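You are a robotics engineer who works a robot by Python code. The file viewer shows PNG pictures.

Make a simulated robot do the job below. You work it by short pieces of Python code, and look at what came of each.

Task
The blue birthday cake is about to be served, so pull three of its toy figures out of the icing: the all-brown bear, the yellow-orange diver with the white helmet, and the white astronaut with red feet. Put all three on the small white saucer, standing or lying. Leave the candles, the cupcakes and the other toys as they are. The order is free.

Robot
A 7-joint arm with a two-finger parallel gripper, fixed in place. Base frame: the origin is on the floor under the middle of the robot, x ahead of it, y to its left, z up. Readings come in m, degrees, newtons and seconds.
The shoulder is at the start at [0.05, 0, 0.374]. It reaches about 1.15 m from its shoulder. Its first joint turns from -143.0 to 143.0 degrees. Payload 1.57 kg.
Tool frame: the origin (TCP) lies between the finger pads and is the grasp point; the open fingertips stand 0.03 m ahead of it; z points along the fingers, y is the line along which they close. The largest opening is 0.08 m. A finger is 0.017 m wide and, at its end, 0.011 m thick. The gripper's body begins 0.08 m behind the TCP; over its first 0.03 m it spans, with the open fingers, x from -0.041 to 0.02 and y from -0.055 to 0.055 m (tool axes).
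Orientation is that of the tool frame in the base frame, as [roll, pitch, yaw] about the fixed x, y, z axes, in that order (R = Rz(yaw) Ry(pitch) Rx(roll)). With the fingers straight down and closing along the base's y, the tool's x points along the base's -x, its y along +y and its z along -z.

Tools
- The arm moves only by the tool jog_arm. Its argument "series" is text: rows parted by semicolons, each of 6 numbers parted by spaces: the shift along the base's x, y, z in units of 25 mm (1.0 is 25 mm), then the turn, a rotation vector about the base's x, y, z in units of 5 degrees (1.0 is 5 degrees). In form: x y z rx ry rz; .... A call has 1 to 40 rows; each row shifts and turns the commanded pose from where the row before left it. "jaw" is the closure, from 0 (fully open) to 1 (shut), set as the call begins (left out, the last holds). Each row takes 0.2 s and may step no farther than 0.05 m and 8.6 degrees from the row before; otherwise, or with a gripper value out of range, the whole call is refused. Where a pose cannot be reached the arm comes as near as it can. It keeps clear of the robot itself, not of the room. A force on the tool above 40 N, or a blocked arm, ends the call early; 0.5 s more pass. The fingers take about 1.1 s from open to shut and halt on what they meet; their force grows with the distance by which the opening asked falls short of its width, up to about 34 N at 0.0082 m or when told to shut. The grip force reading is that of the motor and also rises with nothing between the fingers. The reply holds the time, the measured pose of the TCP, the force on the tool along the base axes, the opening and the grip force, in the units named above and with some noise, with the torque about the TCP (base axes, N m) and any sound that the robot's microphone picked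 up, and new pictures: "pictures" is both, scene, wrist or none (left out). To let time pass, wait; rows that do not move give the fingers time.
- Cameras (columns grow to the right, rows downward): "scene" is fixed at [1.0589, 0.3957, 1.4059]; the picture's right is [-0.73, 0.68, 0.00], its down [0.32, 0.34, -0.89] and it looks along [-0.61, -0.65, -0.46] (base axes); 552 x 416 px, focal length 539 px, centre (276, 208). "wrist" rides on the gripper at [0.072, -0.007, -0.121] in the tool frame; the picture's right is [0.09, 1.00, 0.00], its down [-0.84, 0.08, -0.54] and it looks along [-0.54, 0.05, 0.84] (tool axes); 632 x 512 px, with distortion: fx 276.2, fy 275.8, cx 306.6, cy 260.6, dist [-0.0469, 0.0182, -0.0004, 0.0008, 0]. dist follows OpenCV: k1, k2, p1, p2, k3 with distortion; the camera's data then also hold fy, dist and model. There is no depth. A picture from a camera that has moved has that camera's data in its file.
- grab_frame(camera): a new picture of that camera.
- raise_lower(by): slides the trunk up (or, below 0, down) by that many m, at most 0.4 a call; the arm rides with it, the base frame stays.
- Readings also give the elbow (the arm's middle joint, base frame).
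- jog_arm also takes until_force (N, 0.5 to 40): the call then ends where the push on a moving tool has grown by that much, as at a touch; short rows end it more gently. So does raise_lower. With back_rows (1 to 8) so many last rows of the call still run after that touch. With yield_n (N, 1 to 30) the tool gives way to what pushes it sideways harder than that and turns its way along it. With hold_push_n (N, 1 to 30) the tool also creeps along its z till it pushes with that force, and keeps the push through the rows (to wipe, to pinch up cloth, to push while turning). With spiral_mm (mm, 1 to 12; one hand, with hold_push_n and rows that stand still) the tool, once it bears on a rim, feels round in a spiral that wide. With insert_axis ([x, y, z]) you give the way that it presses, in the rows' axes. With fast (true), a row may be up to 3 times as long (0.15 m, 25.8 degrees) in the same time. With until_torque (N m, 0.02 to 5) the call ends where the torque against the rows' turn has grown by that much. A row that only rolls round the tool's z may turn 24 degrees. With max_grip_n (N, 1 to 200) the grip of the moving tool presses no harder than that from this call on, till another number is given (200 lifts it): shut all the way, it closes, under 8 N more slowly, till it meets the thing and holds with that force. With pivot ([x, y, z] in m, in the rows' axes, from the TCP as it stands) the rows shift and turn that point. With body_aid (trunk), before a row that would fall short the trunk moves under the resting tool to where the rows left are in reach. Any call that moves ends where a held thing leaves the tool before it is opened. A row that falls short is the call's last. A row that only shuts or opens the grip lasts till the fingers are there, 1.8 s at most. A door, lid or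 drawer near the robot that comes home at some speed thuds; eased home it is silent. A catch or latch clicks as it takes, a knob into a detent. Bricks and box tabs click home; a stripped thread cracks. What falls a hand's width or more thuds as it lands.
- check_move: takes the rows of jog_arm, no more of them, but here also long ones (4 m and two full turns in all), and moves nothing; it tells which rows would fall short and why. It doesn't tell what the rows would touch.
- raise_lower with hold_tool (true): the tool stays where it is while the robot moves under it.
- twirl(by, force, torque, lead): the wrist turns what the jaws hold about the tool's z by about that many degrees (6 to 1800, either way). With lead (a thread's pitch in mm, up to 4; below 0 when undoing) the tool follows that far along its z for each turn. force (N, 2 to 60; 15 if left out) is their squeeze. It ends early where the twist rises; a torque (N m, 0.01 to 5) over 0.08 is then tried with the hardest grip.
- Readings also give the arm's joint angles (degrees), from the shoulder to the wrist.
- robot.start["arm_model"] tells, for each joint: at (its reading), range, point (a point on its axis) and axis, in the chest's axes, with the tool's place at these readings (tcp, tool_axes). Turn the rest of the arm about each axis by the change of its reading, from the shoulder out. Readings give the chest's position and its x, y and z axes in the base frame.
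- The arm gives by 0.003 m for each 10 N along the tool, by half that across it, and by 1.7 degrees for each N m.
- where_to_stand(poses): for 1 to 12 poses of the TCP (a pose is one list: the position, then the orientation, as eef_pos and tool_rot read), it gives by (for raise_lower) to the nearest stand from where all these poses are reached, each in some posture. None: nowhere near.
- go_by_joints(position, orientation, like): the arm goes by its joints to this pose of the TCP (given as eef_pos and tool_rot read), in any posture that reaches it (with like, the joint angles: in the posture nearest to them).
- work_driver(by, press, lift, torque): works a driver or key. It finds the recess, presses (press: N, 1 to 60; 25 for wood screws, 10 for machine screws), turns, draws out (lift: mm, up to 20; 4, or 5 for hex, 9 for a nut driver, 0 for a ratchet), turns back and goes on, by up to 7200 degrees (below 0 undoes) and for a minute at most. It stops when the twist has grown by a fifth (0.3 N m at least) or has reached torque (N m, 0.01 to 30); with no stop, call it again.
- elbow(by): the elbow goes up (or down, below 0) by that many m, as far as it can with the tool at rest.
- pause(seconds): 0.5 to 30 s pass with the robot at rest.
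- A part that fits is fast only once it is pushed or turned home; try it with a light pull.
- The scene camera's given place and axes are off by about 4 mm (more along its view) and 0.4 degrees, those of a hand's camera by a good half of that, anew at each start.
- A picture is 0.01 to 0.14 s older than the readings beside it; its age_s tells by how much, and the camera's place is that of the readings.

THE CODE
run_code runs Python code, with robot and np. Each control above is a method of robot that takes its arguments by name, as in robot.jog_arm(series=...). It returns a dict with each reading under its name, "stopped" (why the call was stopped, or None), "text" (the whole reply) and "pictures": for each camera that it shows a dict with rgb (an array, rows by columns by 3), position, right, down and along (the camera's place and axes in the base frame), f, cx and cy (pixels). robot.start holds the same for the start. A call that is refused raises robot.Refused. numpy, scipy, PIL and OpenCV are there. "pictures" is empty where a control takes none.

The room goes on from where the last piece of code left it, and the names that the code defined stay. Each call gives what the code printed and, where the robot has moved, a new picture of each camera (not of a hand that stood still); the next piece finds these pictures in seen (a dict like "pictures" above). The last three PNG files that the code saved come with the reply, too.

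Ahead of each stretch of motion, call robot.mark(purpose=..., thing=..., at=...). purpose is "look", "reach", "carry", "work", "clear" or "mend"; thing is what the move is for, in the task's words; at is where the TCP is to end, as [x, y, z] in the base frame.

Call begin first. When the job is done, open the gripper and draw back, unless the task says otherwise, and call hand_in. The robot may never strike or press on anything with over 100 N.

Request:
begin()

```text
The code runs in /workdir/runs/start0.
t: 0.0
eef_pos: [0.3945, 0.0346, 0.737]
tool_rot: [-179.8, 0.0, 180.0]
force: [0.2, -0.3, -0.3]
moment: [0.0, 0.0, 0.0]
width: 0.0804
gripper_force: 0.0
joint angles: [-3.7, -0.8, -0.9, 18.4, 2.0, 36.2, 4.2]
elbow: [0.1581, 0.0157, 0.992]
trunk travel left (down, up): [-0.094, 0.116]
chest position: [0.0011, 0.0002, 0.4581]
chest axes: [[1.0, 0.0, -0.0004], [0.0, 1.0, -0.0011], [0.0004, 0.0011, 1.0]]
at 0 s; pictures: scene, wrist
```

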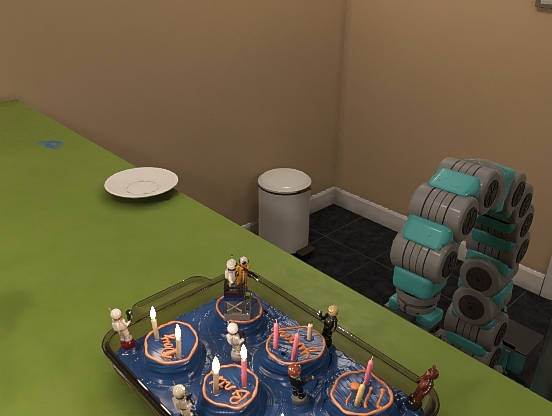

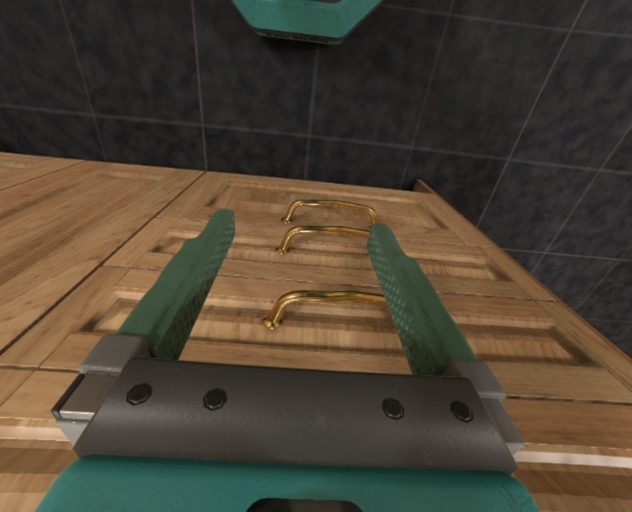

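```python
from PIL import Image
import cv2, json
s=robot.start
for k,v in s.items():
    if k!='pictures': print(k, v)
for c,p in s['pictures'].items():
    print(c,{k:(v if k!='rgb' else v.shape) for k,v in p.items()})
im=s['pictures']['scene']['rgb']
Image.fromarray(im).resize((1656,1248),Image.LANCZOS).save('scene_big.png')
Image.fromarray(im[240:416,90:460]).resize((370*4,176*4),Image.LANCZOS).save('scene_crop.png')
```

```text
stopped None
text t: 0.0
eef_pos: [0.3945, 0.0346, 0.737]
tool_rot: [-179.8, 0.0, 180.0]
force: [0.2, -0.3, -0.3]
moment: [0.0, 0.0, 0.0]
width: 0.0804
gripper_force: 0.0
joint angles: [-3.7, -0.8, -0.9, 18.4, 2.0, 36.2, 4.2]
elbow: [0.1581, 0.0157, 0.992]
trunk travel left (down, up): [-0.094, 0.116]
chest position: [0.0011, 0.0002, 0.4581]
chest axes: [[1.0, 0.0, -0.0004], [0.0, 1.0, -0.0011], [0.0004, 0.0011, 1.0]]
t 0.0
eef_pos [0.3945, 0.0346, 0.737]
tool_rot [-179.8, 0.0, 180.0]
force [0.2, -0.3, -0.3]
moment [0.0, 0.0, 0.0]
width 0.0804
gripper_force 0.0
joint angles [-3.7, -0.8, -0.9, 18.4, 2.0, 36.2, 4.2]
elbow [0.1581, 0.0157, 0.992]
trunk travel left (down, up) [-0.094, 0.116]
chest position [0.0011, 0.0002, 0.4581]
chest axes [[1.0, 0.0, -0.0004], [0.0, 1.0, -0.0011], [0.0004, 0.0011, 1.0]]
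arm_model {'at': [-3.71, -0.75, -0.93, 18.44, 1.96, 36.17, 4.25], 'range': [[-141.0, 141.0], [-24.0, 37.0], [-36.0, 36.0], [-17.0, 37.0], [-164.0, 164.0], [-39.0, 39.0], [-172.0, 172.0]], 'point': [[0.0498, -0.0004, -0.0847], [0.0469, -0.0008, 0.1442], [0.0411, -0.0002, 0.288], [0.1559, 0.0147, 0.5315], [0.2239, 0.0198, 0.5544], [0.3944, 0.0325, 0.4946], [0.3945, 0.0326, 0.4346]], 'axis': [[0.0004, 0.0011, -1.0], [-0.194, 2.9937, 0.0032], [1.9942, 0.1291, 0.08], [-0.2533, 3.99, -0.1256], [0.9456, 0.07, 0.3178], [-0.2226, 2.9917, 0.003], [0.0004, 0.001, -1.0]], 'slides': [False, False, False, False, False, False, False], 'tcp': [0.3945, 0.0328, 0.2796], 'tool_axes': [[-1.0, -0.0002, -0.0004], [-0.0002, 1.0, 0.001], [0.0004, 0.001, -1.0]]}
scene {'position': array([1.0589, 0.3957, 1.4059]), 'right': array([-0.7289,  0.6846,  0.    ]), 'down': array([ 0.3178,  0.3384, -0.8857]), 'along': array([-0.6063, -0.6456, -0.4643]), 'f': 538.6, 'cx': 276.0, 'cy': 208.0, 'age_s': 0.023, 'rgb': (416, 552, 3)}
wrist {'position': array([0.3241, 0.0269, 0.8567]), 'right': array([-9.130e-02,  9.958e-01,  7.000e-04]), 'down': array([0.8365, 0.0763, 0.5425]), 'along': array([ 0.5402,  0.05  , -0.8401]), 'f': 276.2, 'cx': 306.6, 'cy': 260.6, 'fy': 275.8, 'dist': array([-0.0469,  0.0182, -0.0004,  0.0008,  0.    ]), 'model': 'radial', 'age_s': 0.019, 'rgb': (512, 632, 3)}
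at 0 s; pictures: scene_big.png, scene_crop.png
```

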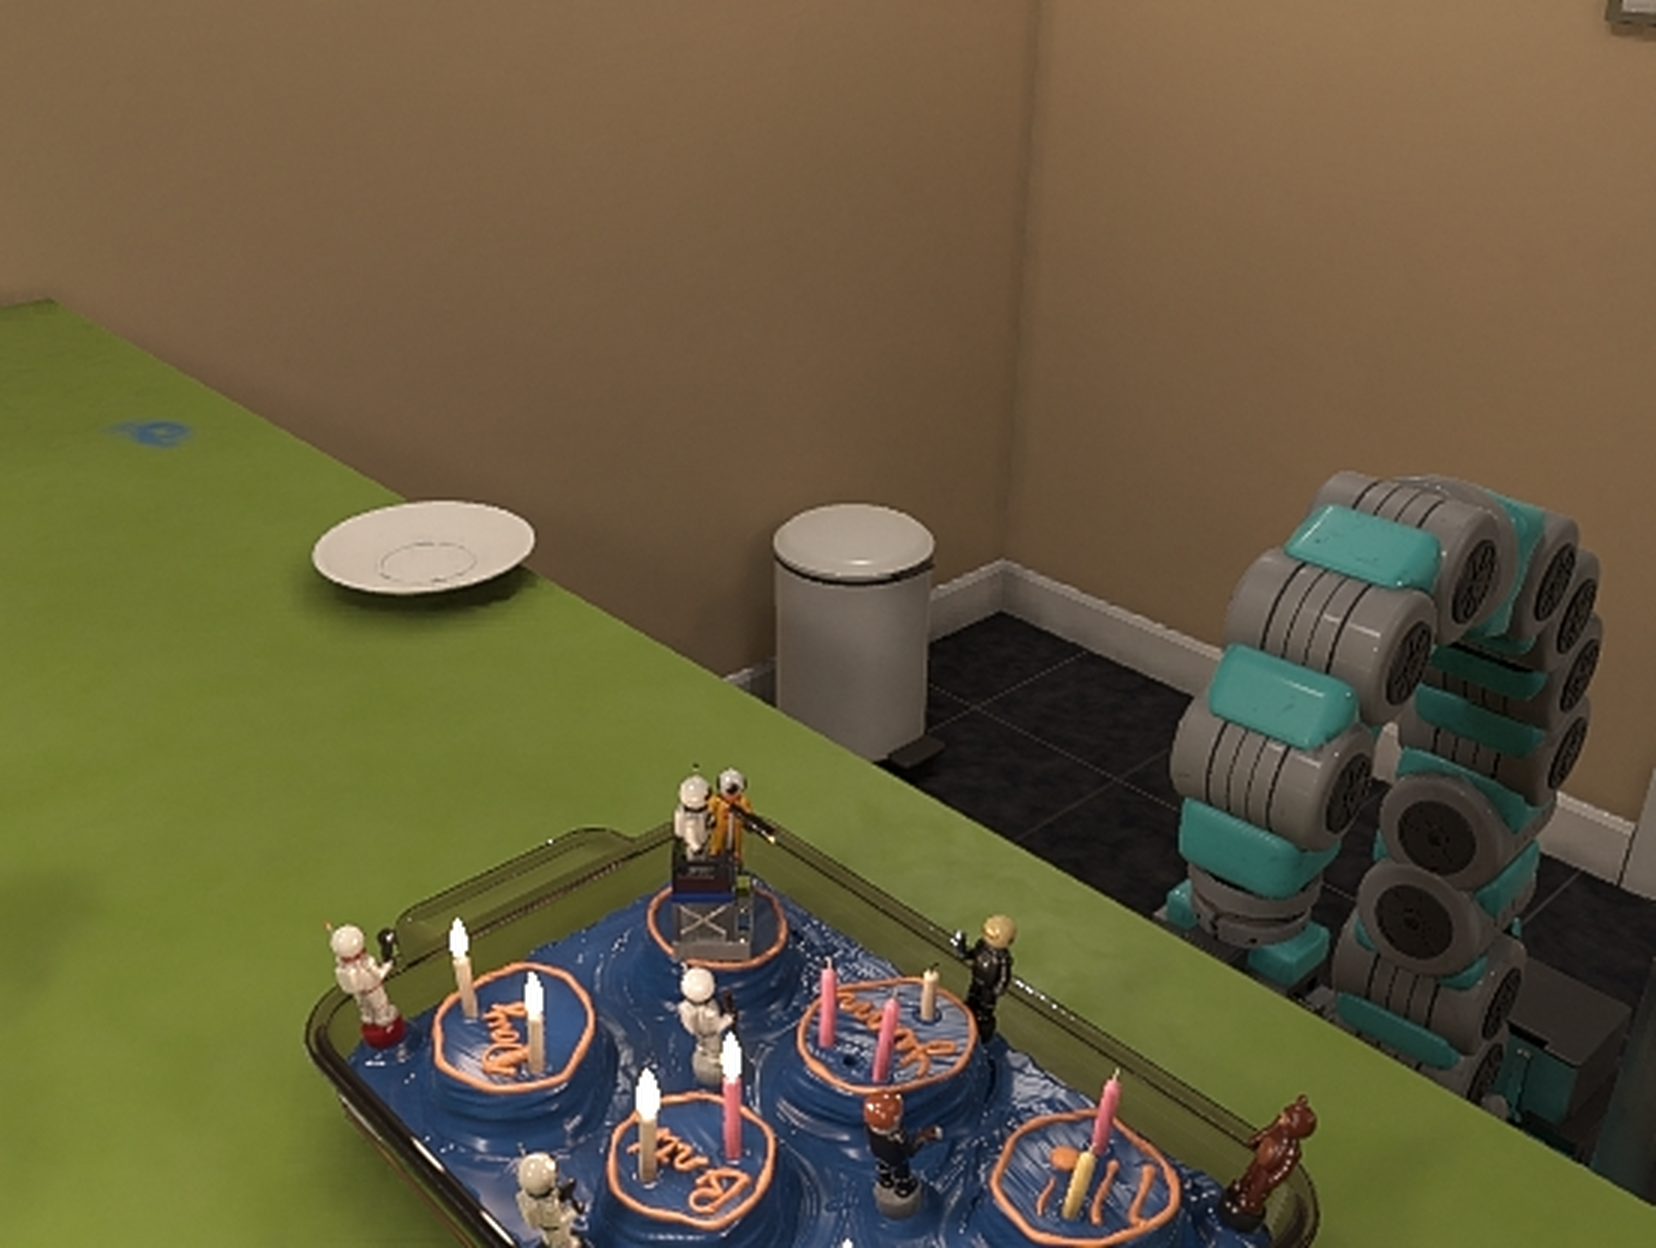

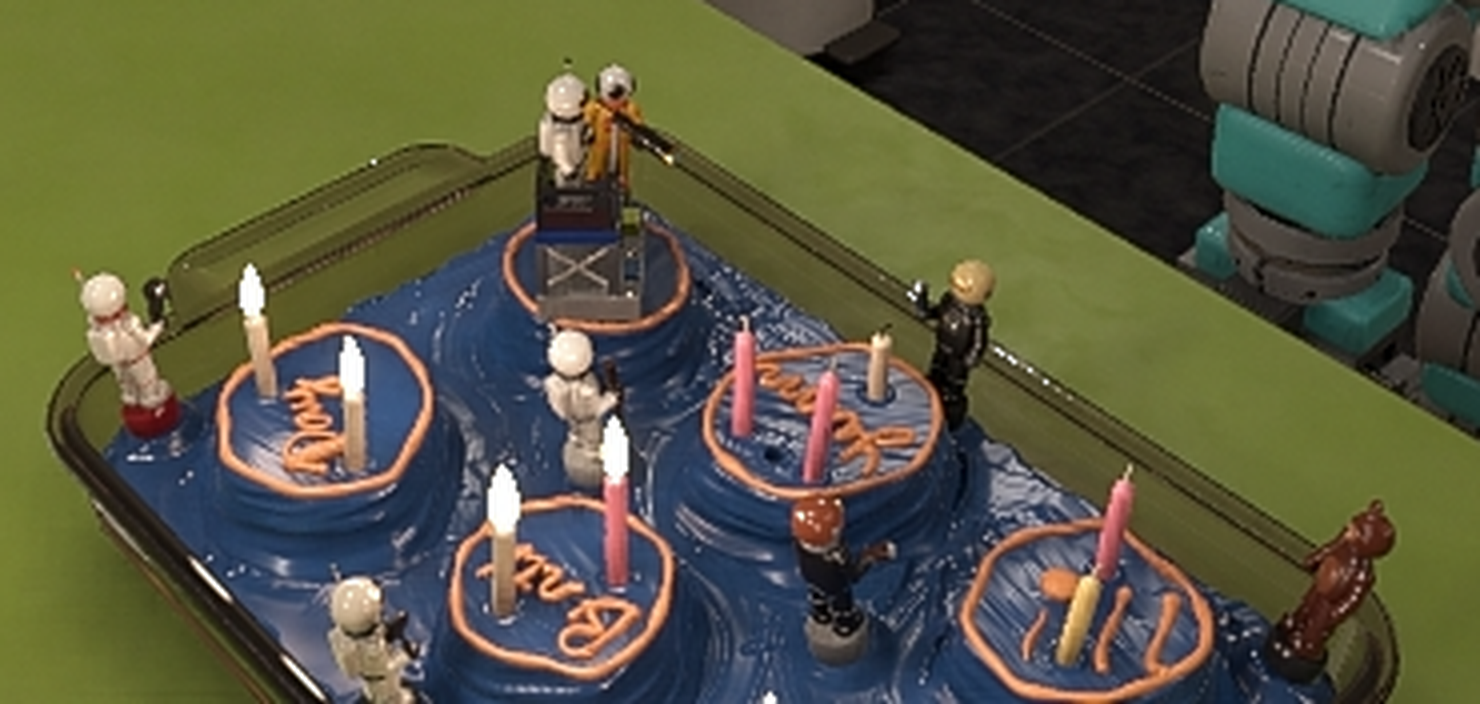

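```python
from scipy.spatial.transform import Rotation as Rot
def ray(p,u,v):
    if 'dist' in p and p['dist'] is not None:
        K=np.array([[p['f'],0,p['cx']],[0,p['fy'],p['cy']],[0,0,1.]])
        x,y=cv2.undistortPointsIter(np.array([[[u,v]]],float),K,np.array(p['dist'],float),None,None,(3,100,1e-9))[0,0]
    else:
        x,y=(u-p['cx'])/p['f'],(v-p['cy'])/p['f']
    d=x*np.array(p['right'])+y*np.array(p['down'])+np.array(p['along'])
    return np.array(p['position'],float),d/np.linalg.norm(d)
def onplane(p,u,v,val,ax=2):
    o,d=ray(p,u,v); return o+d*(val-o[ax])/d[ax]
def proj(p,P):
    P=np.atleast_2d(np.array(P,float))-np.array(p['position'])
    z=P@np.array(p['along']); x=P@np.array(p['right'])/z; y=P@np.array(p['down'])/z
    if 'dist' in p and p['dist'] is not None:
        k1,k2,p1,p2,k3=p['dist']; r2=x*x+y*y; g=1+k1*r2+k2*r2**2+k3*r2**3
        x,y=x*g+2*p1*x*y+p2*(r2+2*x*x), y*g+p1*(r2+2*y*y)+2*p2*x*y
    return np.stack([p['cx']+p['f']*x,p['cy']+p.get('fy',p['f'])*y],1)
def tri(obs):
    A=np.zeros((3,3));b=np.zeros(3)
    for p,u,v in obs:
        o,d=ray(p,u,v);M=np.eye(3)-np.outer(d,d);A+=M;b+=M@o
    X=np.linalg.solve(A,b)
    return X,[np.round(proj(p,X)[0]-[u,v],1) for p,u,v in obs]
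S0=s['pictures']['scene'];W0=s['pictures']['wrist']
np.set_printoptions(precision=4,suppress=True)
for z in (0.85,0.9,0.92,0.95,1.0):
    print(z,onplane(S0,17,100,z),onplane(S0,551,402,z),'saucer',onplane(S0,141,183,z+0.02),np.linalg.norm(onplane(S0,104,185,z+0.02)-onplane(S0,179,180,z+0.02)))
for uv in [(0,152),(205,172),(415,191),(420,179)]:
    print(uv,onplane(W0,*uv,0))
for uv in [(20,425),(20,445),(20,460),(20,480),(600,450),(600,460),(600,480),(600,500)]:
    print(uv,ray(W0,*uv)[1],onplane(W0,*uv,0.47,0))
Image.fromarray(W0['rgb']).resize((1264,1024),Image.LANCZOS).save('w.png')
```

```text
0.85 [ 0.4394 -1.626   0.85  ] [0.4457 0.2721 0.85  ] saucer [ 0.5038 -0.659   0.87  ] 0.1727905794439103
0.9 [ 0.4951 -1.4441  0.9   ] [0.5009 0.2832 0.9   ] saucer [ 0.5556 -0.5606  0.92  ] 0.15666904749355498
0.92 [ 0.5174 -1.3714  0.92  ] [0.523  0.2877 0.92  ] saucer [ 0.5763 -0.5213  0.94  ] 0.15022043471341273
0.95 [ 0.5508 -1.2623  0.95  ] [0.556  0.2943 0.95  ] saucer [ 0.6074 -0.4622  0.97  ] 0.14054751554319944
1.0 [ 0.6065 -1.0805  1.    ] [0.6112 0.3055 1.    ] saucer [ 0.6592 -0.3638  1.02  ] 0.124425983592844
(0, 152) [ 0.5707 -0.8798  0.    ]
(205, 172) [ 0.5792 -0.2641  0.    ]
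(415, 191) [0.5792 0.3989 0.    ]
(420, 179) [0.5399 0.4031 0.    ]
(20, 425) [ 0.7252 -0.6105 -0.3185] [ 0.47   -0.0959  0.7926]
(20, 445) [ 0.7502 -0.5953 -0.2879] [ 0.47   -0.0889  0.8007]
(20, 460) [ 0.7675 -0.5835 -0.2655] [ 0.47   -0.084   0.8062]
(20, 480) [ 0.7887 -0.5674 -0.2365] [ 0.47   -0.0781  0.8129]
(600, 450) [ 0.6294  0.7255 -0.2785] [0.47   0.1951 0.7921]
(600, 460) [ 0.642   0.7198 -0.2639] [0.47   0.1905 0.7967]
(600, 480) [ 0.6659  0.7079 -0.2354] [0.47   0.182  0.8051]
(600, 500) [ 0.6879  0.6954 -0.208 ] [0.47   0.1744 0.8126]
at 0 s; pictures: w.png
```

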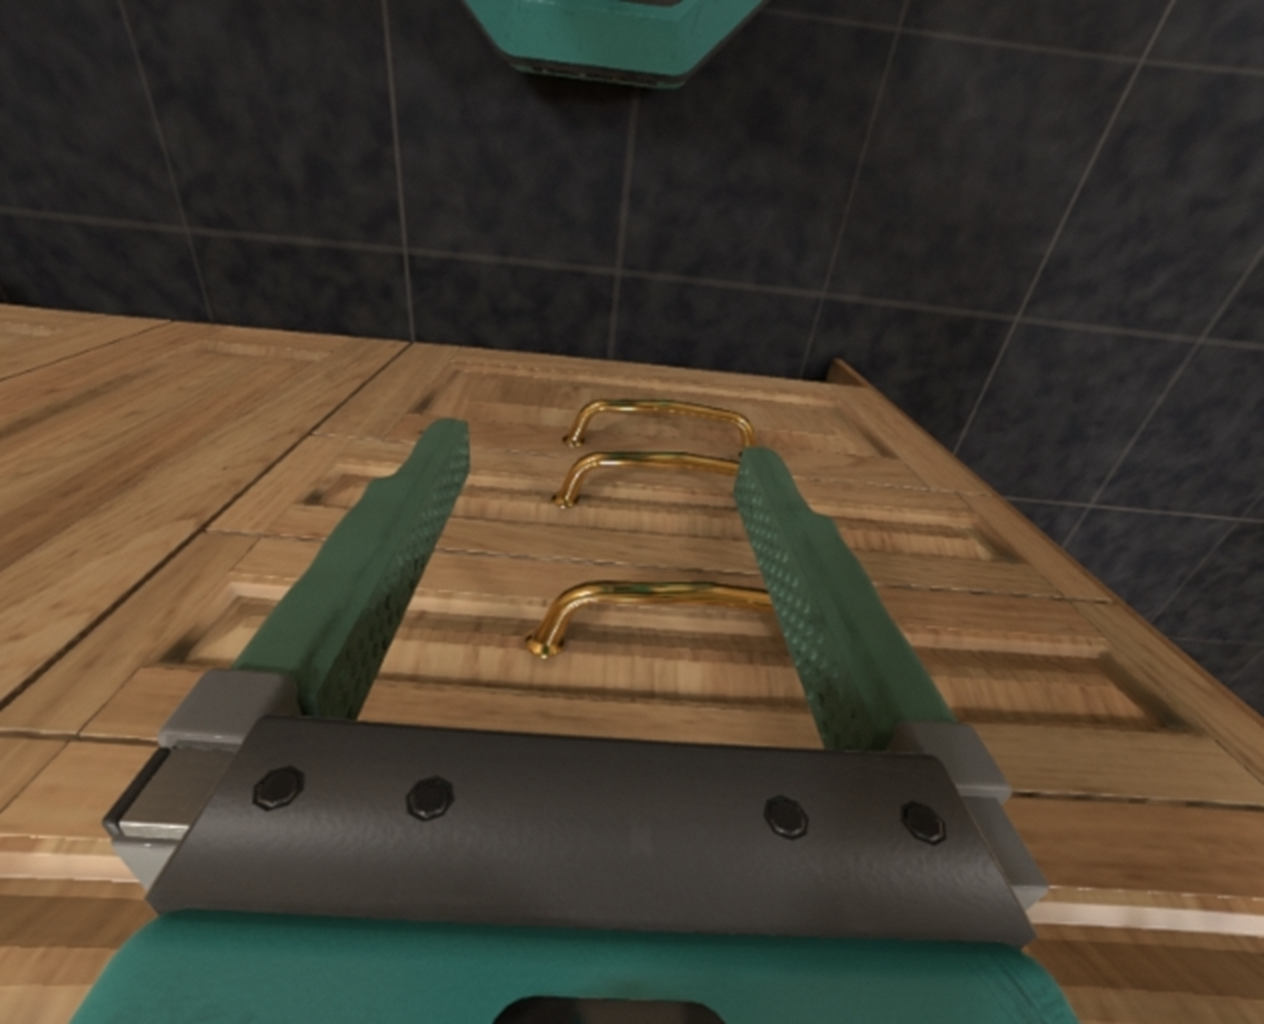

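```python
pts={'bear_base':(414,403),'bear_top':(434,368),'astro_base':(127,345),'astro_top':(115,309),'diver_top':(244,257),'white_top':(231,259),'black_base':(327,345),'black_top':(333,305),'red_base':(298,400),'red_top':(294,364)}
for k,uv in pts.items():
    print(k,[onplane(S0,*uv,z) for z in ((0.95,0.97,0.99) if 'base' in k else (1.02,1.04,1.06))])
def R_of(rpy): return Rot.from_euler('xyz',rpy,degrees=True)
Rdown=R_of([180,0,180])
def rpy(R): return R.as_euler('xyz',degrees=True)
for P in ([0.6,0.22,1.03],[0.82,0.0,1.03],[0.62,-0.1,1.03],[0.58,-0.52,0.97]):
    for tilt in (0,15,30,45,60,75,90):
        az=np.degrees(np.arctan2(P[1],P[0]-0.05))
        R=Rot.from_euler('z',az,degrees=True)*Rot.from_euler('y',-tilt,degrees=True)*Rdown
        try:
            r=robot.where_to_stand(poses=[list(P)+list(rpy(R))])
            print(P,tilt,r['text'])
        except Exception as e: print(P,tilt,e)
```

```text
bear_base [array([0.6651, 0.1938, 0.95  ]), array([0.6824, 0.2026, 0.97  ]), array([0.6997, 0.2115, 0.99  ])]
bear_top [array([0.6739, 0.2131, 1.02  ]), array([0.6939, 0.2225, 1.04  ]), array([0.7138, 0.232 , 1.06  ])]
astro_base [array([ 0.8448, -0.0994,  0.95  ]), array([ 0.8542, -0.0777,  0.97  ]), array([ 0.8636, -0.056 ,  0.99  ])]
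astro_top [array([ 0.8576, -0.0859,  1.02  ]), array([ 0.868, -0.061,  1.04 ]), array([ 0.8785, -0.036 ,  1.06  ])]
diver_top [array([ 0.6806, -0.0685,  1.02  ]), array([ 0.7003, -0.0445,  1.04  ]), array([ 0.7199, -0.0204,  1.06  ])]
white_top [array([ 0.6961, -0.0765,  1.02  ]), array([ 0.7149, -0.052 ,  1.04  ]), array([ 0.7337, -0.0276,  1.06  ])]
black_base [array([0.6659, 0.0686, 0.95  ]), array([0.6831, 0.083 , 0.97  ]), array([0.7004, 0.0973, 0.99  ])]
black_top [array([0.6715, 0.0788, 1.02  ]), array([0.6916, 0.0953, 1.04  ]), array([0.7117, 0.1117, 1.06  ])]
red_base [array([0.7534, 0.1052, 0.95  ]), array([0.7668, 0.118 , 0.97  ]), array([0.7802, 0.1307, 0.99  ])]
red_top [array([0.7706, 0.1148, 1.02  ]), array([0.7855, 0.1294, 1.04  ]), array([0.8004, 0.1439, 1.06  ])]
[0.6, 0.22, 1.03] 0 by: None
[0.6, 0.22, 1.03] 15 by: None
[0.6, 0.22, 1.03] 30 by: None
[0.6, 0.22, 1.03] 45 by: 0.1
[0.6, 0.22, 1.03] 60 by: 0.1
[0.6, 0.22, 1.03] 75 by: 0.1
solution.py:74: UserWarning: Gimbal lock detected. Setting third angle to zero since it is not possible to uniquely determine all angles.
[0.6, 0.22, 1.03] 90 by: 0.1
[0.82, 0.0, 1.03] 0 by: None
[0.82, 0.0, 1.03] 15 by: None
[0.82, 0.0, 1.03] 30 by: None
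[0.82, 0.0, 1.03] 45 by: None
[0.82, 0.0, 1.03] 60 by: None
[0.82, 0.0, 1.03] 75 by: 0.1
[0.82, 0.0, 1.03] 90 by: 0.1
[0.62, -0.1, 1.03] 0 by: None
[0.62, -0.1, 1.03] 15 by: None
[0.62, -0.1, 1.03] 30 by: None
[0.62, -0.1, 1.03] 45 by: 0.1
[0.62, -0.1, 1.03] 60 by: 0.1
[0.62, -0.1, 1.03] 75 by: 0.1
[0.62, -0.1, 1.03] 90 by: 0.0
[0.58, -0.52, 0.97] 0 by: None
[0.58, -0.52, 0.97] 15 by: None
[0.58, -0.52, 0.97] 30 by: None
[0.58, -0.52, 0.97] 45 by: None
[0.58, -0.52, 0.97] 60 by: 0.1
[0.58, -0.52, 0.97] 75 by: 0.1
[0.58, -0.52, 0.97] 90 by: 0.1
at 0 s; pictures: scene, wrist
```

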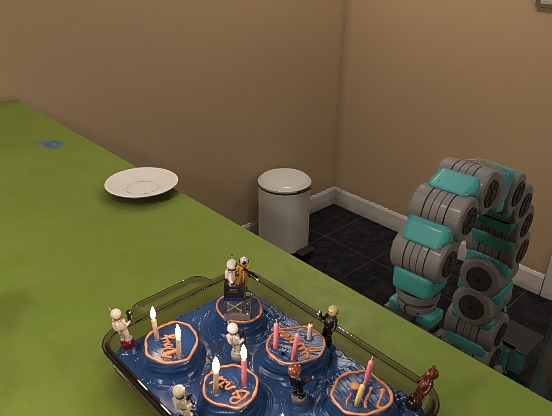

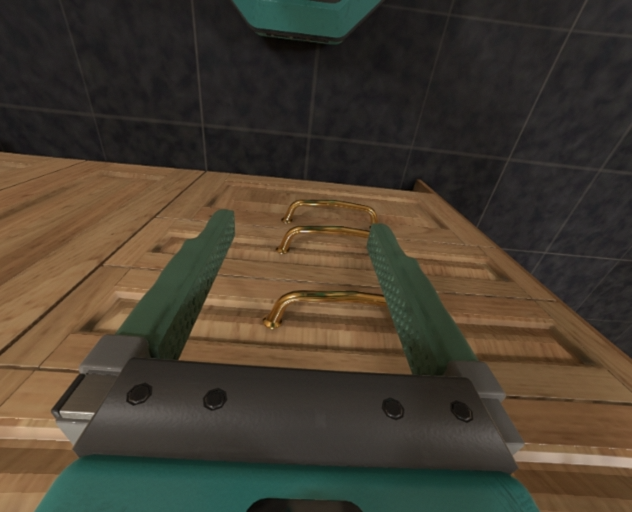

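```python
import warnings; warnings.filterwarnings('ignore')
from scipy.optimize import least_squares, minimize
am=s['arm_model']; RNG=np.array(am['range'])
def rx(a): c,s_=np.cos(a),np.sin(a); return np.array([[1,0,0],[0,c,-s_],[0,s_,c]])
def ry(a): c,s_=np.cos(a),np.sin(a); return np.array([[c,0,s_],[0,1,0],[-s_,0,c]])
def rz(a): c,s_=np.cos(a),np.sin(a); return np.array([[c,-s_,0],[s_,c,0],[0,0,1]])
D=0.072
def fk(q,chest=0.4581,full=False):
    a=np.radians(q); p=np.array([0.05,0,chest+0.0002]); R=rz(-a[0]); P=[p.copy()]
    for M in [ry(a[1])]*3+[rx(a[2])]*2+[ry(a[3])]*4:
        R=R@M; p=p+R[:,2]*D; P.append(p.copy())
    R=R@rz(a[4]); p=p+R[:,2]*0.0633; P.append(p.copy())
    for L in (D,D,0.06):
        R=R@ry(a[5]); p=p+R[:,2]*L; P.append(p.copy())
    R=R@rz(a[6]); p=p+R[:,2]*0.155; P.append(p.copy())
    return (p,R,np.array(P)) if full else (p,R)
p,R,P=fk(am['at'],0,True);print(p,am['tcp']);print(R.T);print(P)
def ik(P,R,q0,chest,w=1e-4):
    q0=np.array(q0,float)
    def f(q):
        p,Rr=fk(q,chest); return np.r_[(p-P)*10,Rot.from_matrix(Rr@R.T).as_rotvec()*2,(q-q0)*w*np.array([1,3,2,4,1,3,1])]
    r=least_squares(f,np.clip(q0,RNG[:,0]+.01,RNG[:,1]-.01),bounds=(RNG[:,0],RNG[:,1]))
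    p,Rr=fk(r.x,chest)
    return r.x,np.linalg.norm(p-P),np.degrees(np.linalg.norm(Rot.from_matrix(Rr@R.T).as_rotvec()))
def toolR(yaw,down,roll=0):
    # camera on top; z heading yaw, pitched down by 'down'; roll about tool z
    base=np.array([[0,0,1],[0,-1,0],[1,0,0.]])
    return rz(np.radians(yaw))@ry(np.radians(down))@base@rz(np.radians(roll))
CH=0.4581+0.116
for P in ([0.68,0.21,1.0],[0.68,-0.07,1.0],[0.855,-0.085,1.0],[0.855,-0.085,1.06],[0.58,-0.52,0.97]):
  for dy in (0,15,30,45):
    az=np.degrees(np.arctan2(P[1],P[0]-0.05)); best=None
    for dn in range(-10,70,2):
        q,e,ea=ik(np.array(P),toolR(az+dy,dn,180),[-az,5,0,15,0,15,0],CH,1e-5)
        if e<5e-4 and ea<0.2: best=(dn,np.round(q,1))
    print(P,dy,best)
```

```text
[0.3951 0.0336 0.2794] [0.3945, 0.0328, 0.2796]
[[-1.     -0.0001  0.0005]
 [-0.0001  1.     -0.    ]
 [-0.0005 -0.     -1.    ]]
[[ 0.05    0.      0.0002]
 [ 0.0491 -0.0001  0.0722]
 [ 0.0472 -0.0002  0.1442]
 [ 0.0444 -0.0004  0.2161]
 [ 0.0415  0.0006  0.288 ]
 [ 0.0385  0.0028  0.36  ]
 [ 0.0584  0.0063  0.4291]
 [ 0.0991  0.0108  0.4883]
 [ 0.1564  0.0158  0.5315]
 [ 0.2245  0.0209  0.5543]
 [ 0.2844  0.0254  0.5744]
 [ 0.3528  0.0305  0.5525]
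 [ 0.3952  0.0336  0.4944]
 [ 0.3951  0.0336  0.4344]
 [ 0.3951  0.0336  0.2794]]
[0.68, 0.21, 1.0] 0 (50, array([-18.4,  12.3,   0. ,   0.2,  -0. ,  34.1,  -0. ]))
[0.68, 0.21, 1.0] 15 (50, array([-14.1,  13.9,   1. ,  -2.3,  12.6,  36.4, -12.9]))
[0.68, 0.21, 1.0] 30 (46, array([ -9.8,  13.8,   2.2,  -1.2,  25.9,  35.5, -26.7]))
[0.68, 0.21, 1.0] 45 (38, array([ -6.4,  14. ,   3.9,   0.5,  40.6,  34.5, -41.9]))
[0.68, -0.07, 1.0] 0 (54, array([ 6.3, 11.6, -0. ,  0.3,  0. , 36. ,  0. ]))
[0.68, -0.07, 1.0] 15 (54, array([ 10.3,  12.9,   1. ,  -1.7,  11.4,  37.8, -13. ]))
[0.68, -0.07, 1.0] 30 (50, array([ 14. ,  12.4,   2.3,  -0.1,  22.9,  36.6, -27.2]))
[0.68, -0.07, 1.0] 45 (44, array([ 18.6,  13.6,   3.4,  -0.4,  37.6,  37.1, -39.3]))
[0.855, -0.085, 1.0] 0 (28, array([ 6. , 16. , -0. ,  0.1,  0. , 23.3,  0. ]))
[0.855, -0.085, 1.0] 15 (26, array([ 10.8,  16.3,   1.2,   0.1,  19.9,  23.3, -18.5]))
[0.855, -0.085, 1.0] 30 (20, array([ 16.1,  18. ,   2.2,  -1.1,  41.2,  24.5, -34.9]))
[0.855, -0.085, 1.0] 45 (6, array([ 19.7,  20. ,   3.5,  -0.5,  68.1,  24.6, -54.5]))
[0.855, -0.085, 1.06] 0 (18, array([ 6. , 15.2,  0. ,  0.6, -0. , 20.1, -0. ]))
[0.855, -0.085, 1.06] 15 (16, array([ 11.1,  15.8,   1.4,   0.1,  23.5,  20.7, -19.9]))
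[0.855, -0.085, 1.06] 30 (8, array([ 14.4,  16.9,   3.5,   0.7,  49.2,  20.8, -41.6]))
[0.855, -0.085, 1.06] 45 (-8, array([ 16.5,  19.9,   5.1,   0.2,  80.1,  22.1, -61.8]))
[0.58, -0.52, 0.97] 0 (44, array([44.5, 15.3, -0. , -1.1,  0. , 30.8,  0. ]))
[0.58, -0.52, 0.97] 15 (42, array([ 48.7,  14.8,   1.1,   0.2,  14.2,  29.7, -15.7]))
[0.58, -0.52, 0.97] 30 (38, array([ 53.4,  16.1,   2.1,  -0.9,  29.9,  30.8, -29.8]))
[0.58, -0.52, 0.97] 45 (28, array([ 57. ,  16.7,   3.7,   0.6,  48.3,  30.2, -47.1]))
at 0 s; pictures: none, as the robot has not moved
```

```python
q0=np.array(am['at'])
Pv=np.array([0.565,0.14,1.10]); Rv=toolR(28,35,0)
qv,e,ea=ik(Pv,Rv,[-10,5,0,5,10,30,165],CH); print(qv,e,ea)
for t in np.linspace(0,1,11):
    p,R,P=fk(q0+(qv-q0)*t,CH,True)
    print(round(t,1),p,'tip',p+R[:,2]*0.03,'cam',p+R@[0.072,0,-0.121])
print(robot.where_to_stand(poses=[list(Pv)+list(rpy(Rot.from_matrix(Rv)))])['text'])
```

```text
[-10.8171   1.9533   1.9996  10.4186  12.1551  26.5759 164.2167] 1.6023719285364297e-06 0.0007184686314601195
0.0 [0.3951 0.0336 0.8535] tip [0.395  0.0336 0.8235] cam [0.3231 0.0336 0.9745]
0.1 [0.4193 0.0458 0.8696] tip [0.422  0.0468 0.8397] cam [0.3392 0.0602 0.9845]
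0.2 [0.4423 0.0581 0.8879] tip [0.4476 0.0603 0.8585] cam [0.3593 0.0855 0.9983]
0.3 [0.4639 0.0704 0.9084] tip [0.4718 0.0738 0.8796] cam [0.3823 0.1081 1.0168]
0.4 [0.484  0.0825 0.9309] tip [0.4943 0.087  0.903 ] cam [0.4071 0.1266 1.0402]
0.5 [0.5024 0.0941 0.9552] tip [0.515  0.0999 0.9286] cam [0.4319 0.1397 1.0683]
0.6 [0.5189 0.1051 0.9814] tip [0.5337 0.1122 0.9562] cam [0.4553 0.1466 1.1   ]
0.7 [0.5336 0.1154 1.0091] tip [0.5503 0.1237 0.9856] cam [0.476  0.1469 1.1337]
0.8 [0.5462 0.1248 1.0383] tip [0.5648 0.1342 1.0167] cam [0.493  0.1408 1.1677]
0.9 [0.5567 0.133  1.0686] tip [0.5769 0.1435 1.0491] cam [0.5057 0.129  1.1998]
1.0 [0.565 0.14  1.1  ] tip [0.5867 0.1515 1.0828] cam [0.514  0.1129 1.2284]
by: 0.1
at 0 s; pictures: scene, wrist
```

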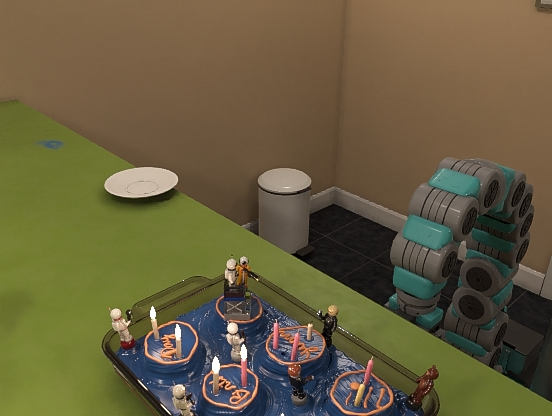

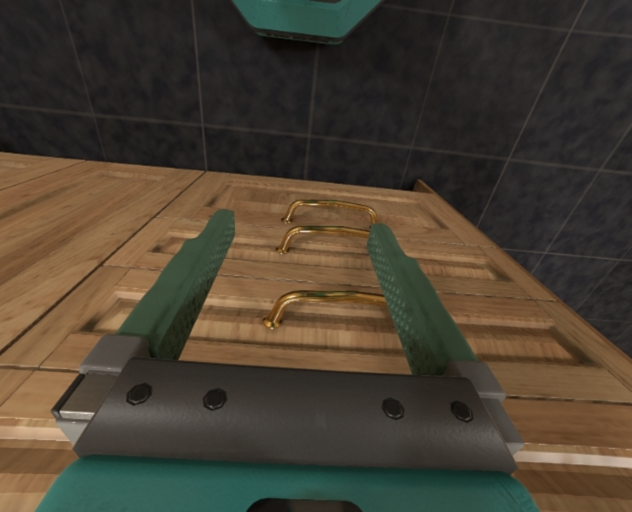

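```python
from scipy.spatial.transform import Slerp
last=s
def pose(r): return np.array(r['eef_pos']),R_of(r['tool_rot']).as_matrix()
def rows_from(poses,p0,R0):
    out=[]
    for p,R in poses:
        d=(p-p0)/0.025; w=np.degrees(Rot.from_matrix(R@R0.T).as_rotvec())/5
        out.append(' '.join('%.4f'%x for x in np.r_[d,w])); p0,R0=p,R
    return '; '.join(out)
def steps(poses,p0,R0):
    m=[0,0]
    for p,R in poses:
        m=[max(m[0],np.linalg.norm(p-p0)),max(m[1],np.degrees(Rot.from_matrix(R@R0.T).magnitude()))]; p0,R0=p,R
    return m
def bez(C,t):
    C=[np.array(c,float) for c in C]
    while len(C)>1: C=[a*(1-t)+b*t for a,b in zip(C[:-1],C[1:])]
    return C[0]
def ease(n,r=0.2):
    t=(np.arange(n)+0.5)/n; v=np.minimum(1,np.minimum(t,1-t)/r); return np.cumsum(v)/v.sum()
def slerp(Ra,Rb,t): return (Rot.from_rotvec(Rot.from_matrix(Rb@Ra.T).as_rotvec()*t).as_matrix())@Ra
robot.mark(purpose='reach',thing='all-brown bear',at=list(map(float,Pv)))
last=robot.raise_lower(by=0.115); print(last['text'])
p0,R0=pose(last)
q0=np.array(last['joint angles'])
poses=[(bez([p0,[0.41,0.05,1.06],Pv],t),fk(q0+(qv-q0)*t)[1]) for t in ease(26,0.12)]
print(steps(poses,p0,R0))
for p,R in poses[::3]: print(p,[ (p+R@[0,y,0.03]) for y in (-.05,.05)])
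ser=rows_from(poses,p0,R0)
print(robot.check_move(series=ser)['text'])
```

```text
t: 2.0
eef_pos: [0.3952, 0.0353, 0.8512]
tool_rot: [-179.8, 0.0, 180.0]
force: [0.8, -0.3, -0.4]
moment: [0.0, 0.01, -0.02]
width: 0.0804
gripper_force: 0.1
joint angles: [-3.7, -0.8, -1.0, 18.4, 2.0, 36.2, 4.3]
elbow: [0.1582, 0.0153, 1.1071]
trunk travel left (down, up): [-0.209, 0.001]
chest position: [0.0007, 0.0007, 0.573]
chest axes: [[1.0, 0.0, -0.0004], [0.0, 1.0, -0.0011], [0.0004, 0.0011, 1.0]]
[np.float64(0.017254150928985468), np.float64(7.276220105433556)]
[0.3954 0.0355 0.8541] [array([ 0.3948, -0.0145,  0.8241]), array([0.3966, 0.0855, 0.8242])]
[0.4    0.0393 0.8938] [array([ 0.3894, -0.0077,  0.8609]), array([0.4164, 0.0884, 0.8671])]
[0.4102 0.0466 0.941 ] [array([0.3885, 0.0088, 0.9021]), array([0.4445, 0.0894, 0.9214])]
[0.4252 0.0564 0.9823] [array([0.3965, 0.0333, 0.9371]), array([0.473 , 0.0878, 0.9712])]
[0.445  0.0688 1.0178] [array([0.4145, 0.0641, 0.9684]), array([0.5009, 0.0851, 1.014 ])]
[0.4697 0.0838 1.0475] [array([0.4423, 0.099 , 0.9984]), array([0.528 , 0.0835, 1.0474])]
[0.4992 0.1015 1.0714] [array([0.479 , 0.1352, 1.0284]), array([0.5553, 0.0856, 1.0698])]
[0.5335 0.1216 1.0895] [array([0.5231, 0.1701, 1.0587]), array([0.5842, 0.0941, 1.0811])]
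[0.5628 0.1387 1.0994] [array([0.5605, 0.1941, 1.0813]), array([0.6084, 0.1063, 1.0829])]
every row is in reach
at 2 s; pictures: scene, wrist
```

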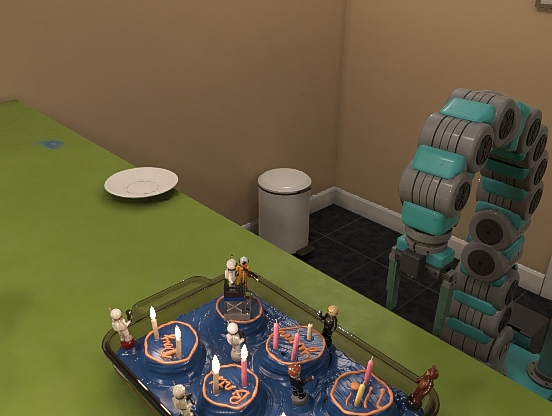

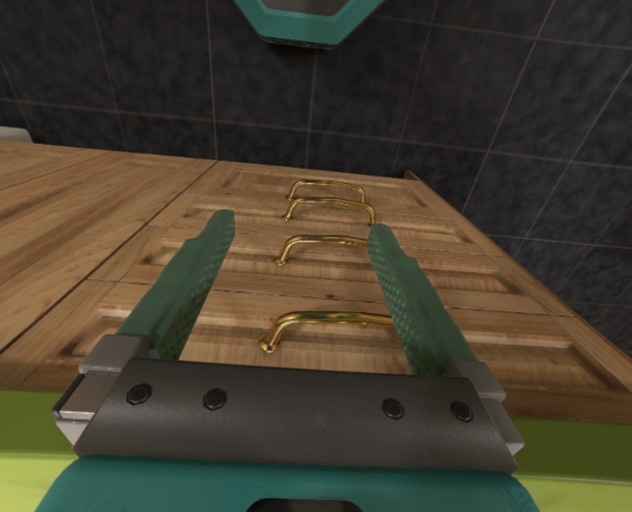

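```python
W1=seen['wrist']
g=W1['rgb'].astype(float)
for u in (10,40,560,620):
    col=g[440:500,u-3:u+4,1].mean(1); v=440+np.argmax(np.diff(col))+0.5
    print(u,v,[onplane(W1,u,v,x,0) for x in (0.48,0.50,0.52)])
print(tri([(W0,271,324),(W1,281,261)]), tri([(W0,420,179),(W1,409,170)]))
```

```text
10 452.5 [array([ 0.48  , -0.0977,  0.9168]), array([ 0.5   , -0.1139,  0.9095]), array([ 0.52  , -0.13  ,  0.9022])]
40 453.5 [array([ 0.48  , -0.0846,  0.9169]), array([ 0.5   , -0.099 ,  0.9096]), array([ 0.52  , -0.1134,  0.9023])]
560 476.5 [array([0.48  , 0.1712, 0.9176]), array([0.5   , 0.1898, 0.9104]), array([0.52  , 0.2084, 0.9032])]
620 481.5 [array([0.48 , 0.202, 0.918]), array([0.5   , 0.2246, 0.9109]), array([0.52  , 0.2471, 0.9037])]
(array([0.5302, 0.0104, 0.6589]), [array([0.4, 0. ]), array([-0.3, -0. ])]) (array([ 0.5488,  0.4179, -0.034 ]), [array([-0.1,  0.1]), array([ 0. , -0.1])])
at 2 s; pictures: none, as the robot has not moved
```

```python
last=robot.jog_arm(series=ser); print(last['text'])
cmd=poses[-1]
print(cmd[0],rpy(Rot.from_matrix(cmd[1])))
print(fk(last['joint angles'],last['chest position'][2])[0])
```

```text
t: 8.2
eef_pos: [0.5636, 0.1387, 1.1011]
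tool_rot: [179.6, -55.1, 28.1]
force: [0.7, 0.3, 0.4]
moment: [-0.02, 0.01, -0.01]
width: 0.0804
gripper_force: 0.1
joint angles: [13.8, 1.6, -5.3, 10.2, 39.3, 27.7, 158.0]
elbow: [0.174, 0.0276, 1.1188]
joints allow a turn about the tool's z of: [10.0, -340.0]
trunk travel left (down, up): [-0.209, 0.001]
chest position: [0.0009, 0.0008, 0.573]
chest axes: [[1.0, 0.0, -0.0006], [0.0, 1.0, -0.0012], [0.0006, 0.0012, 1.0]]
[0.565 0.14  1.1  ] [-179.9999  -54.9993   28.    ]
[0.5648 0.137  1.1011]
at 8 s; pictures: scene, wrist
```

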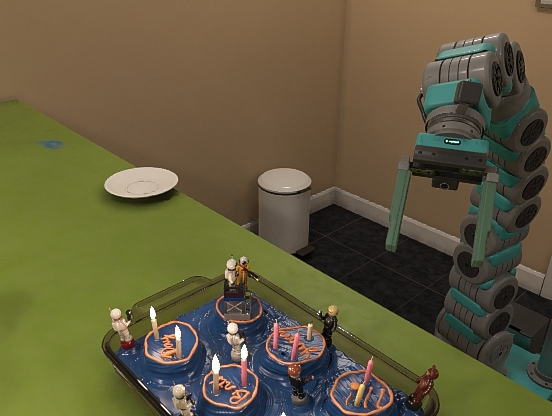

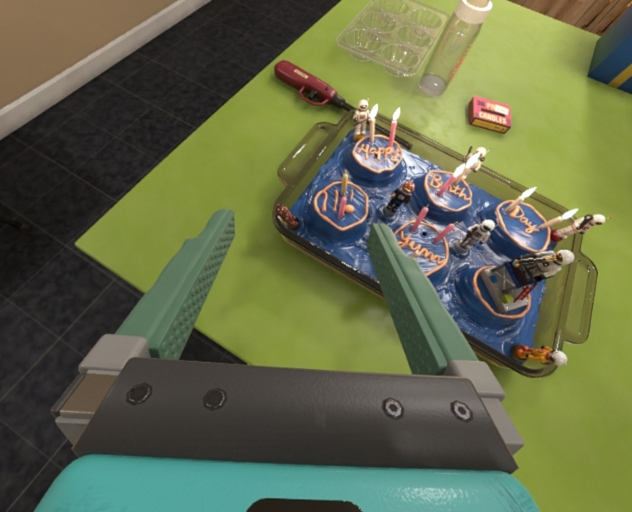

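```python
from PIL import ImageDraw
def avg(cam,n=8):
    fr=[robot.grab_frame(camera=cam)['pictures'][cam] for _ in range(n)]
    p=dict(fr[0]); p['rgb']=np.mean([f['rgb'] for f in fr],0).round().astype(np.uint8)
    for k in ('position','right','down','along'): p[k]=np.mean([f[k] for f in fr],0)
    return p
def crop(p,u0,v0,u1,v1,k=8,pts=None,step=10,lines=None,gam=1.0):
    a=p['rgb'][v0:v1,u0:u1]
    if gam!=1: a=(255*(a/255.)**gam).astype(np.uint8)
    im=Image.fromarray(a).resize((a.shape[1]*k,a.shape[0]*k),Image.BICUBIC); d=ImageDraw.Draw(im)
    for u in range((u0//step+1)*step,u1,step): x=(u-u0+.5)*k; d.line([x,0,x,8],fill='yellow'); d.text((x-8,9),str(u),fill='yellow')
    for v in range((v0//step+1)*step,v1,step): y=(v-v0+.5)*k; d.line([0,y,8,y],fill='yellow'); d.text((10,y-5),str(v),fill='yellow')
    if pts is not None:
        for u,v in proj(p,pts): x,y=(u-u0+.5)*k,(v-v0+.5)*k; d.ellipse([x-2,y-2,x+2,y+2],fill='cyan')
    if lines is not None:
        for L in lines:
            d.line([((u-u0+.5)*k,(v-v0+.5)*k) for u,v in proj(p,L)],fill='magenta')
    return im
def side(ims,name):
    o=Image.new('RGB',(sum(i.width+6 for i in ims),max(i.height for i in ims)));x=0
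    for i in ims: o.paste(i,(x,0)); x+=i.width+6
    o.save(name)
W2=avg('wrist');S2=avg('scene')
crop(W2,260,85,620,385,4,step=20).save('a.png')
side([crop(W2,265,190,315,240,10,gam=.7),crop(W2,505,330,575,380,8,gam=.8),crop(W2,540,195,615,255,7)],'b.png')
side([crop(S2,400,360,450,416,10,gam=.7),crop(S2,215,250,265,320,10,gam=.8),crop(S2,100,298,150,358,10)],'c.png')
```

```text
at 8 s; pictures: a.png, b.png, c.png
```

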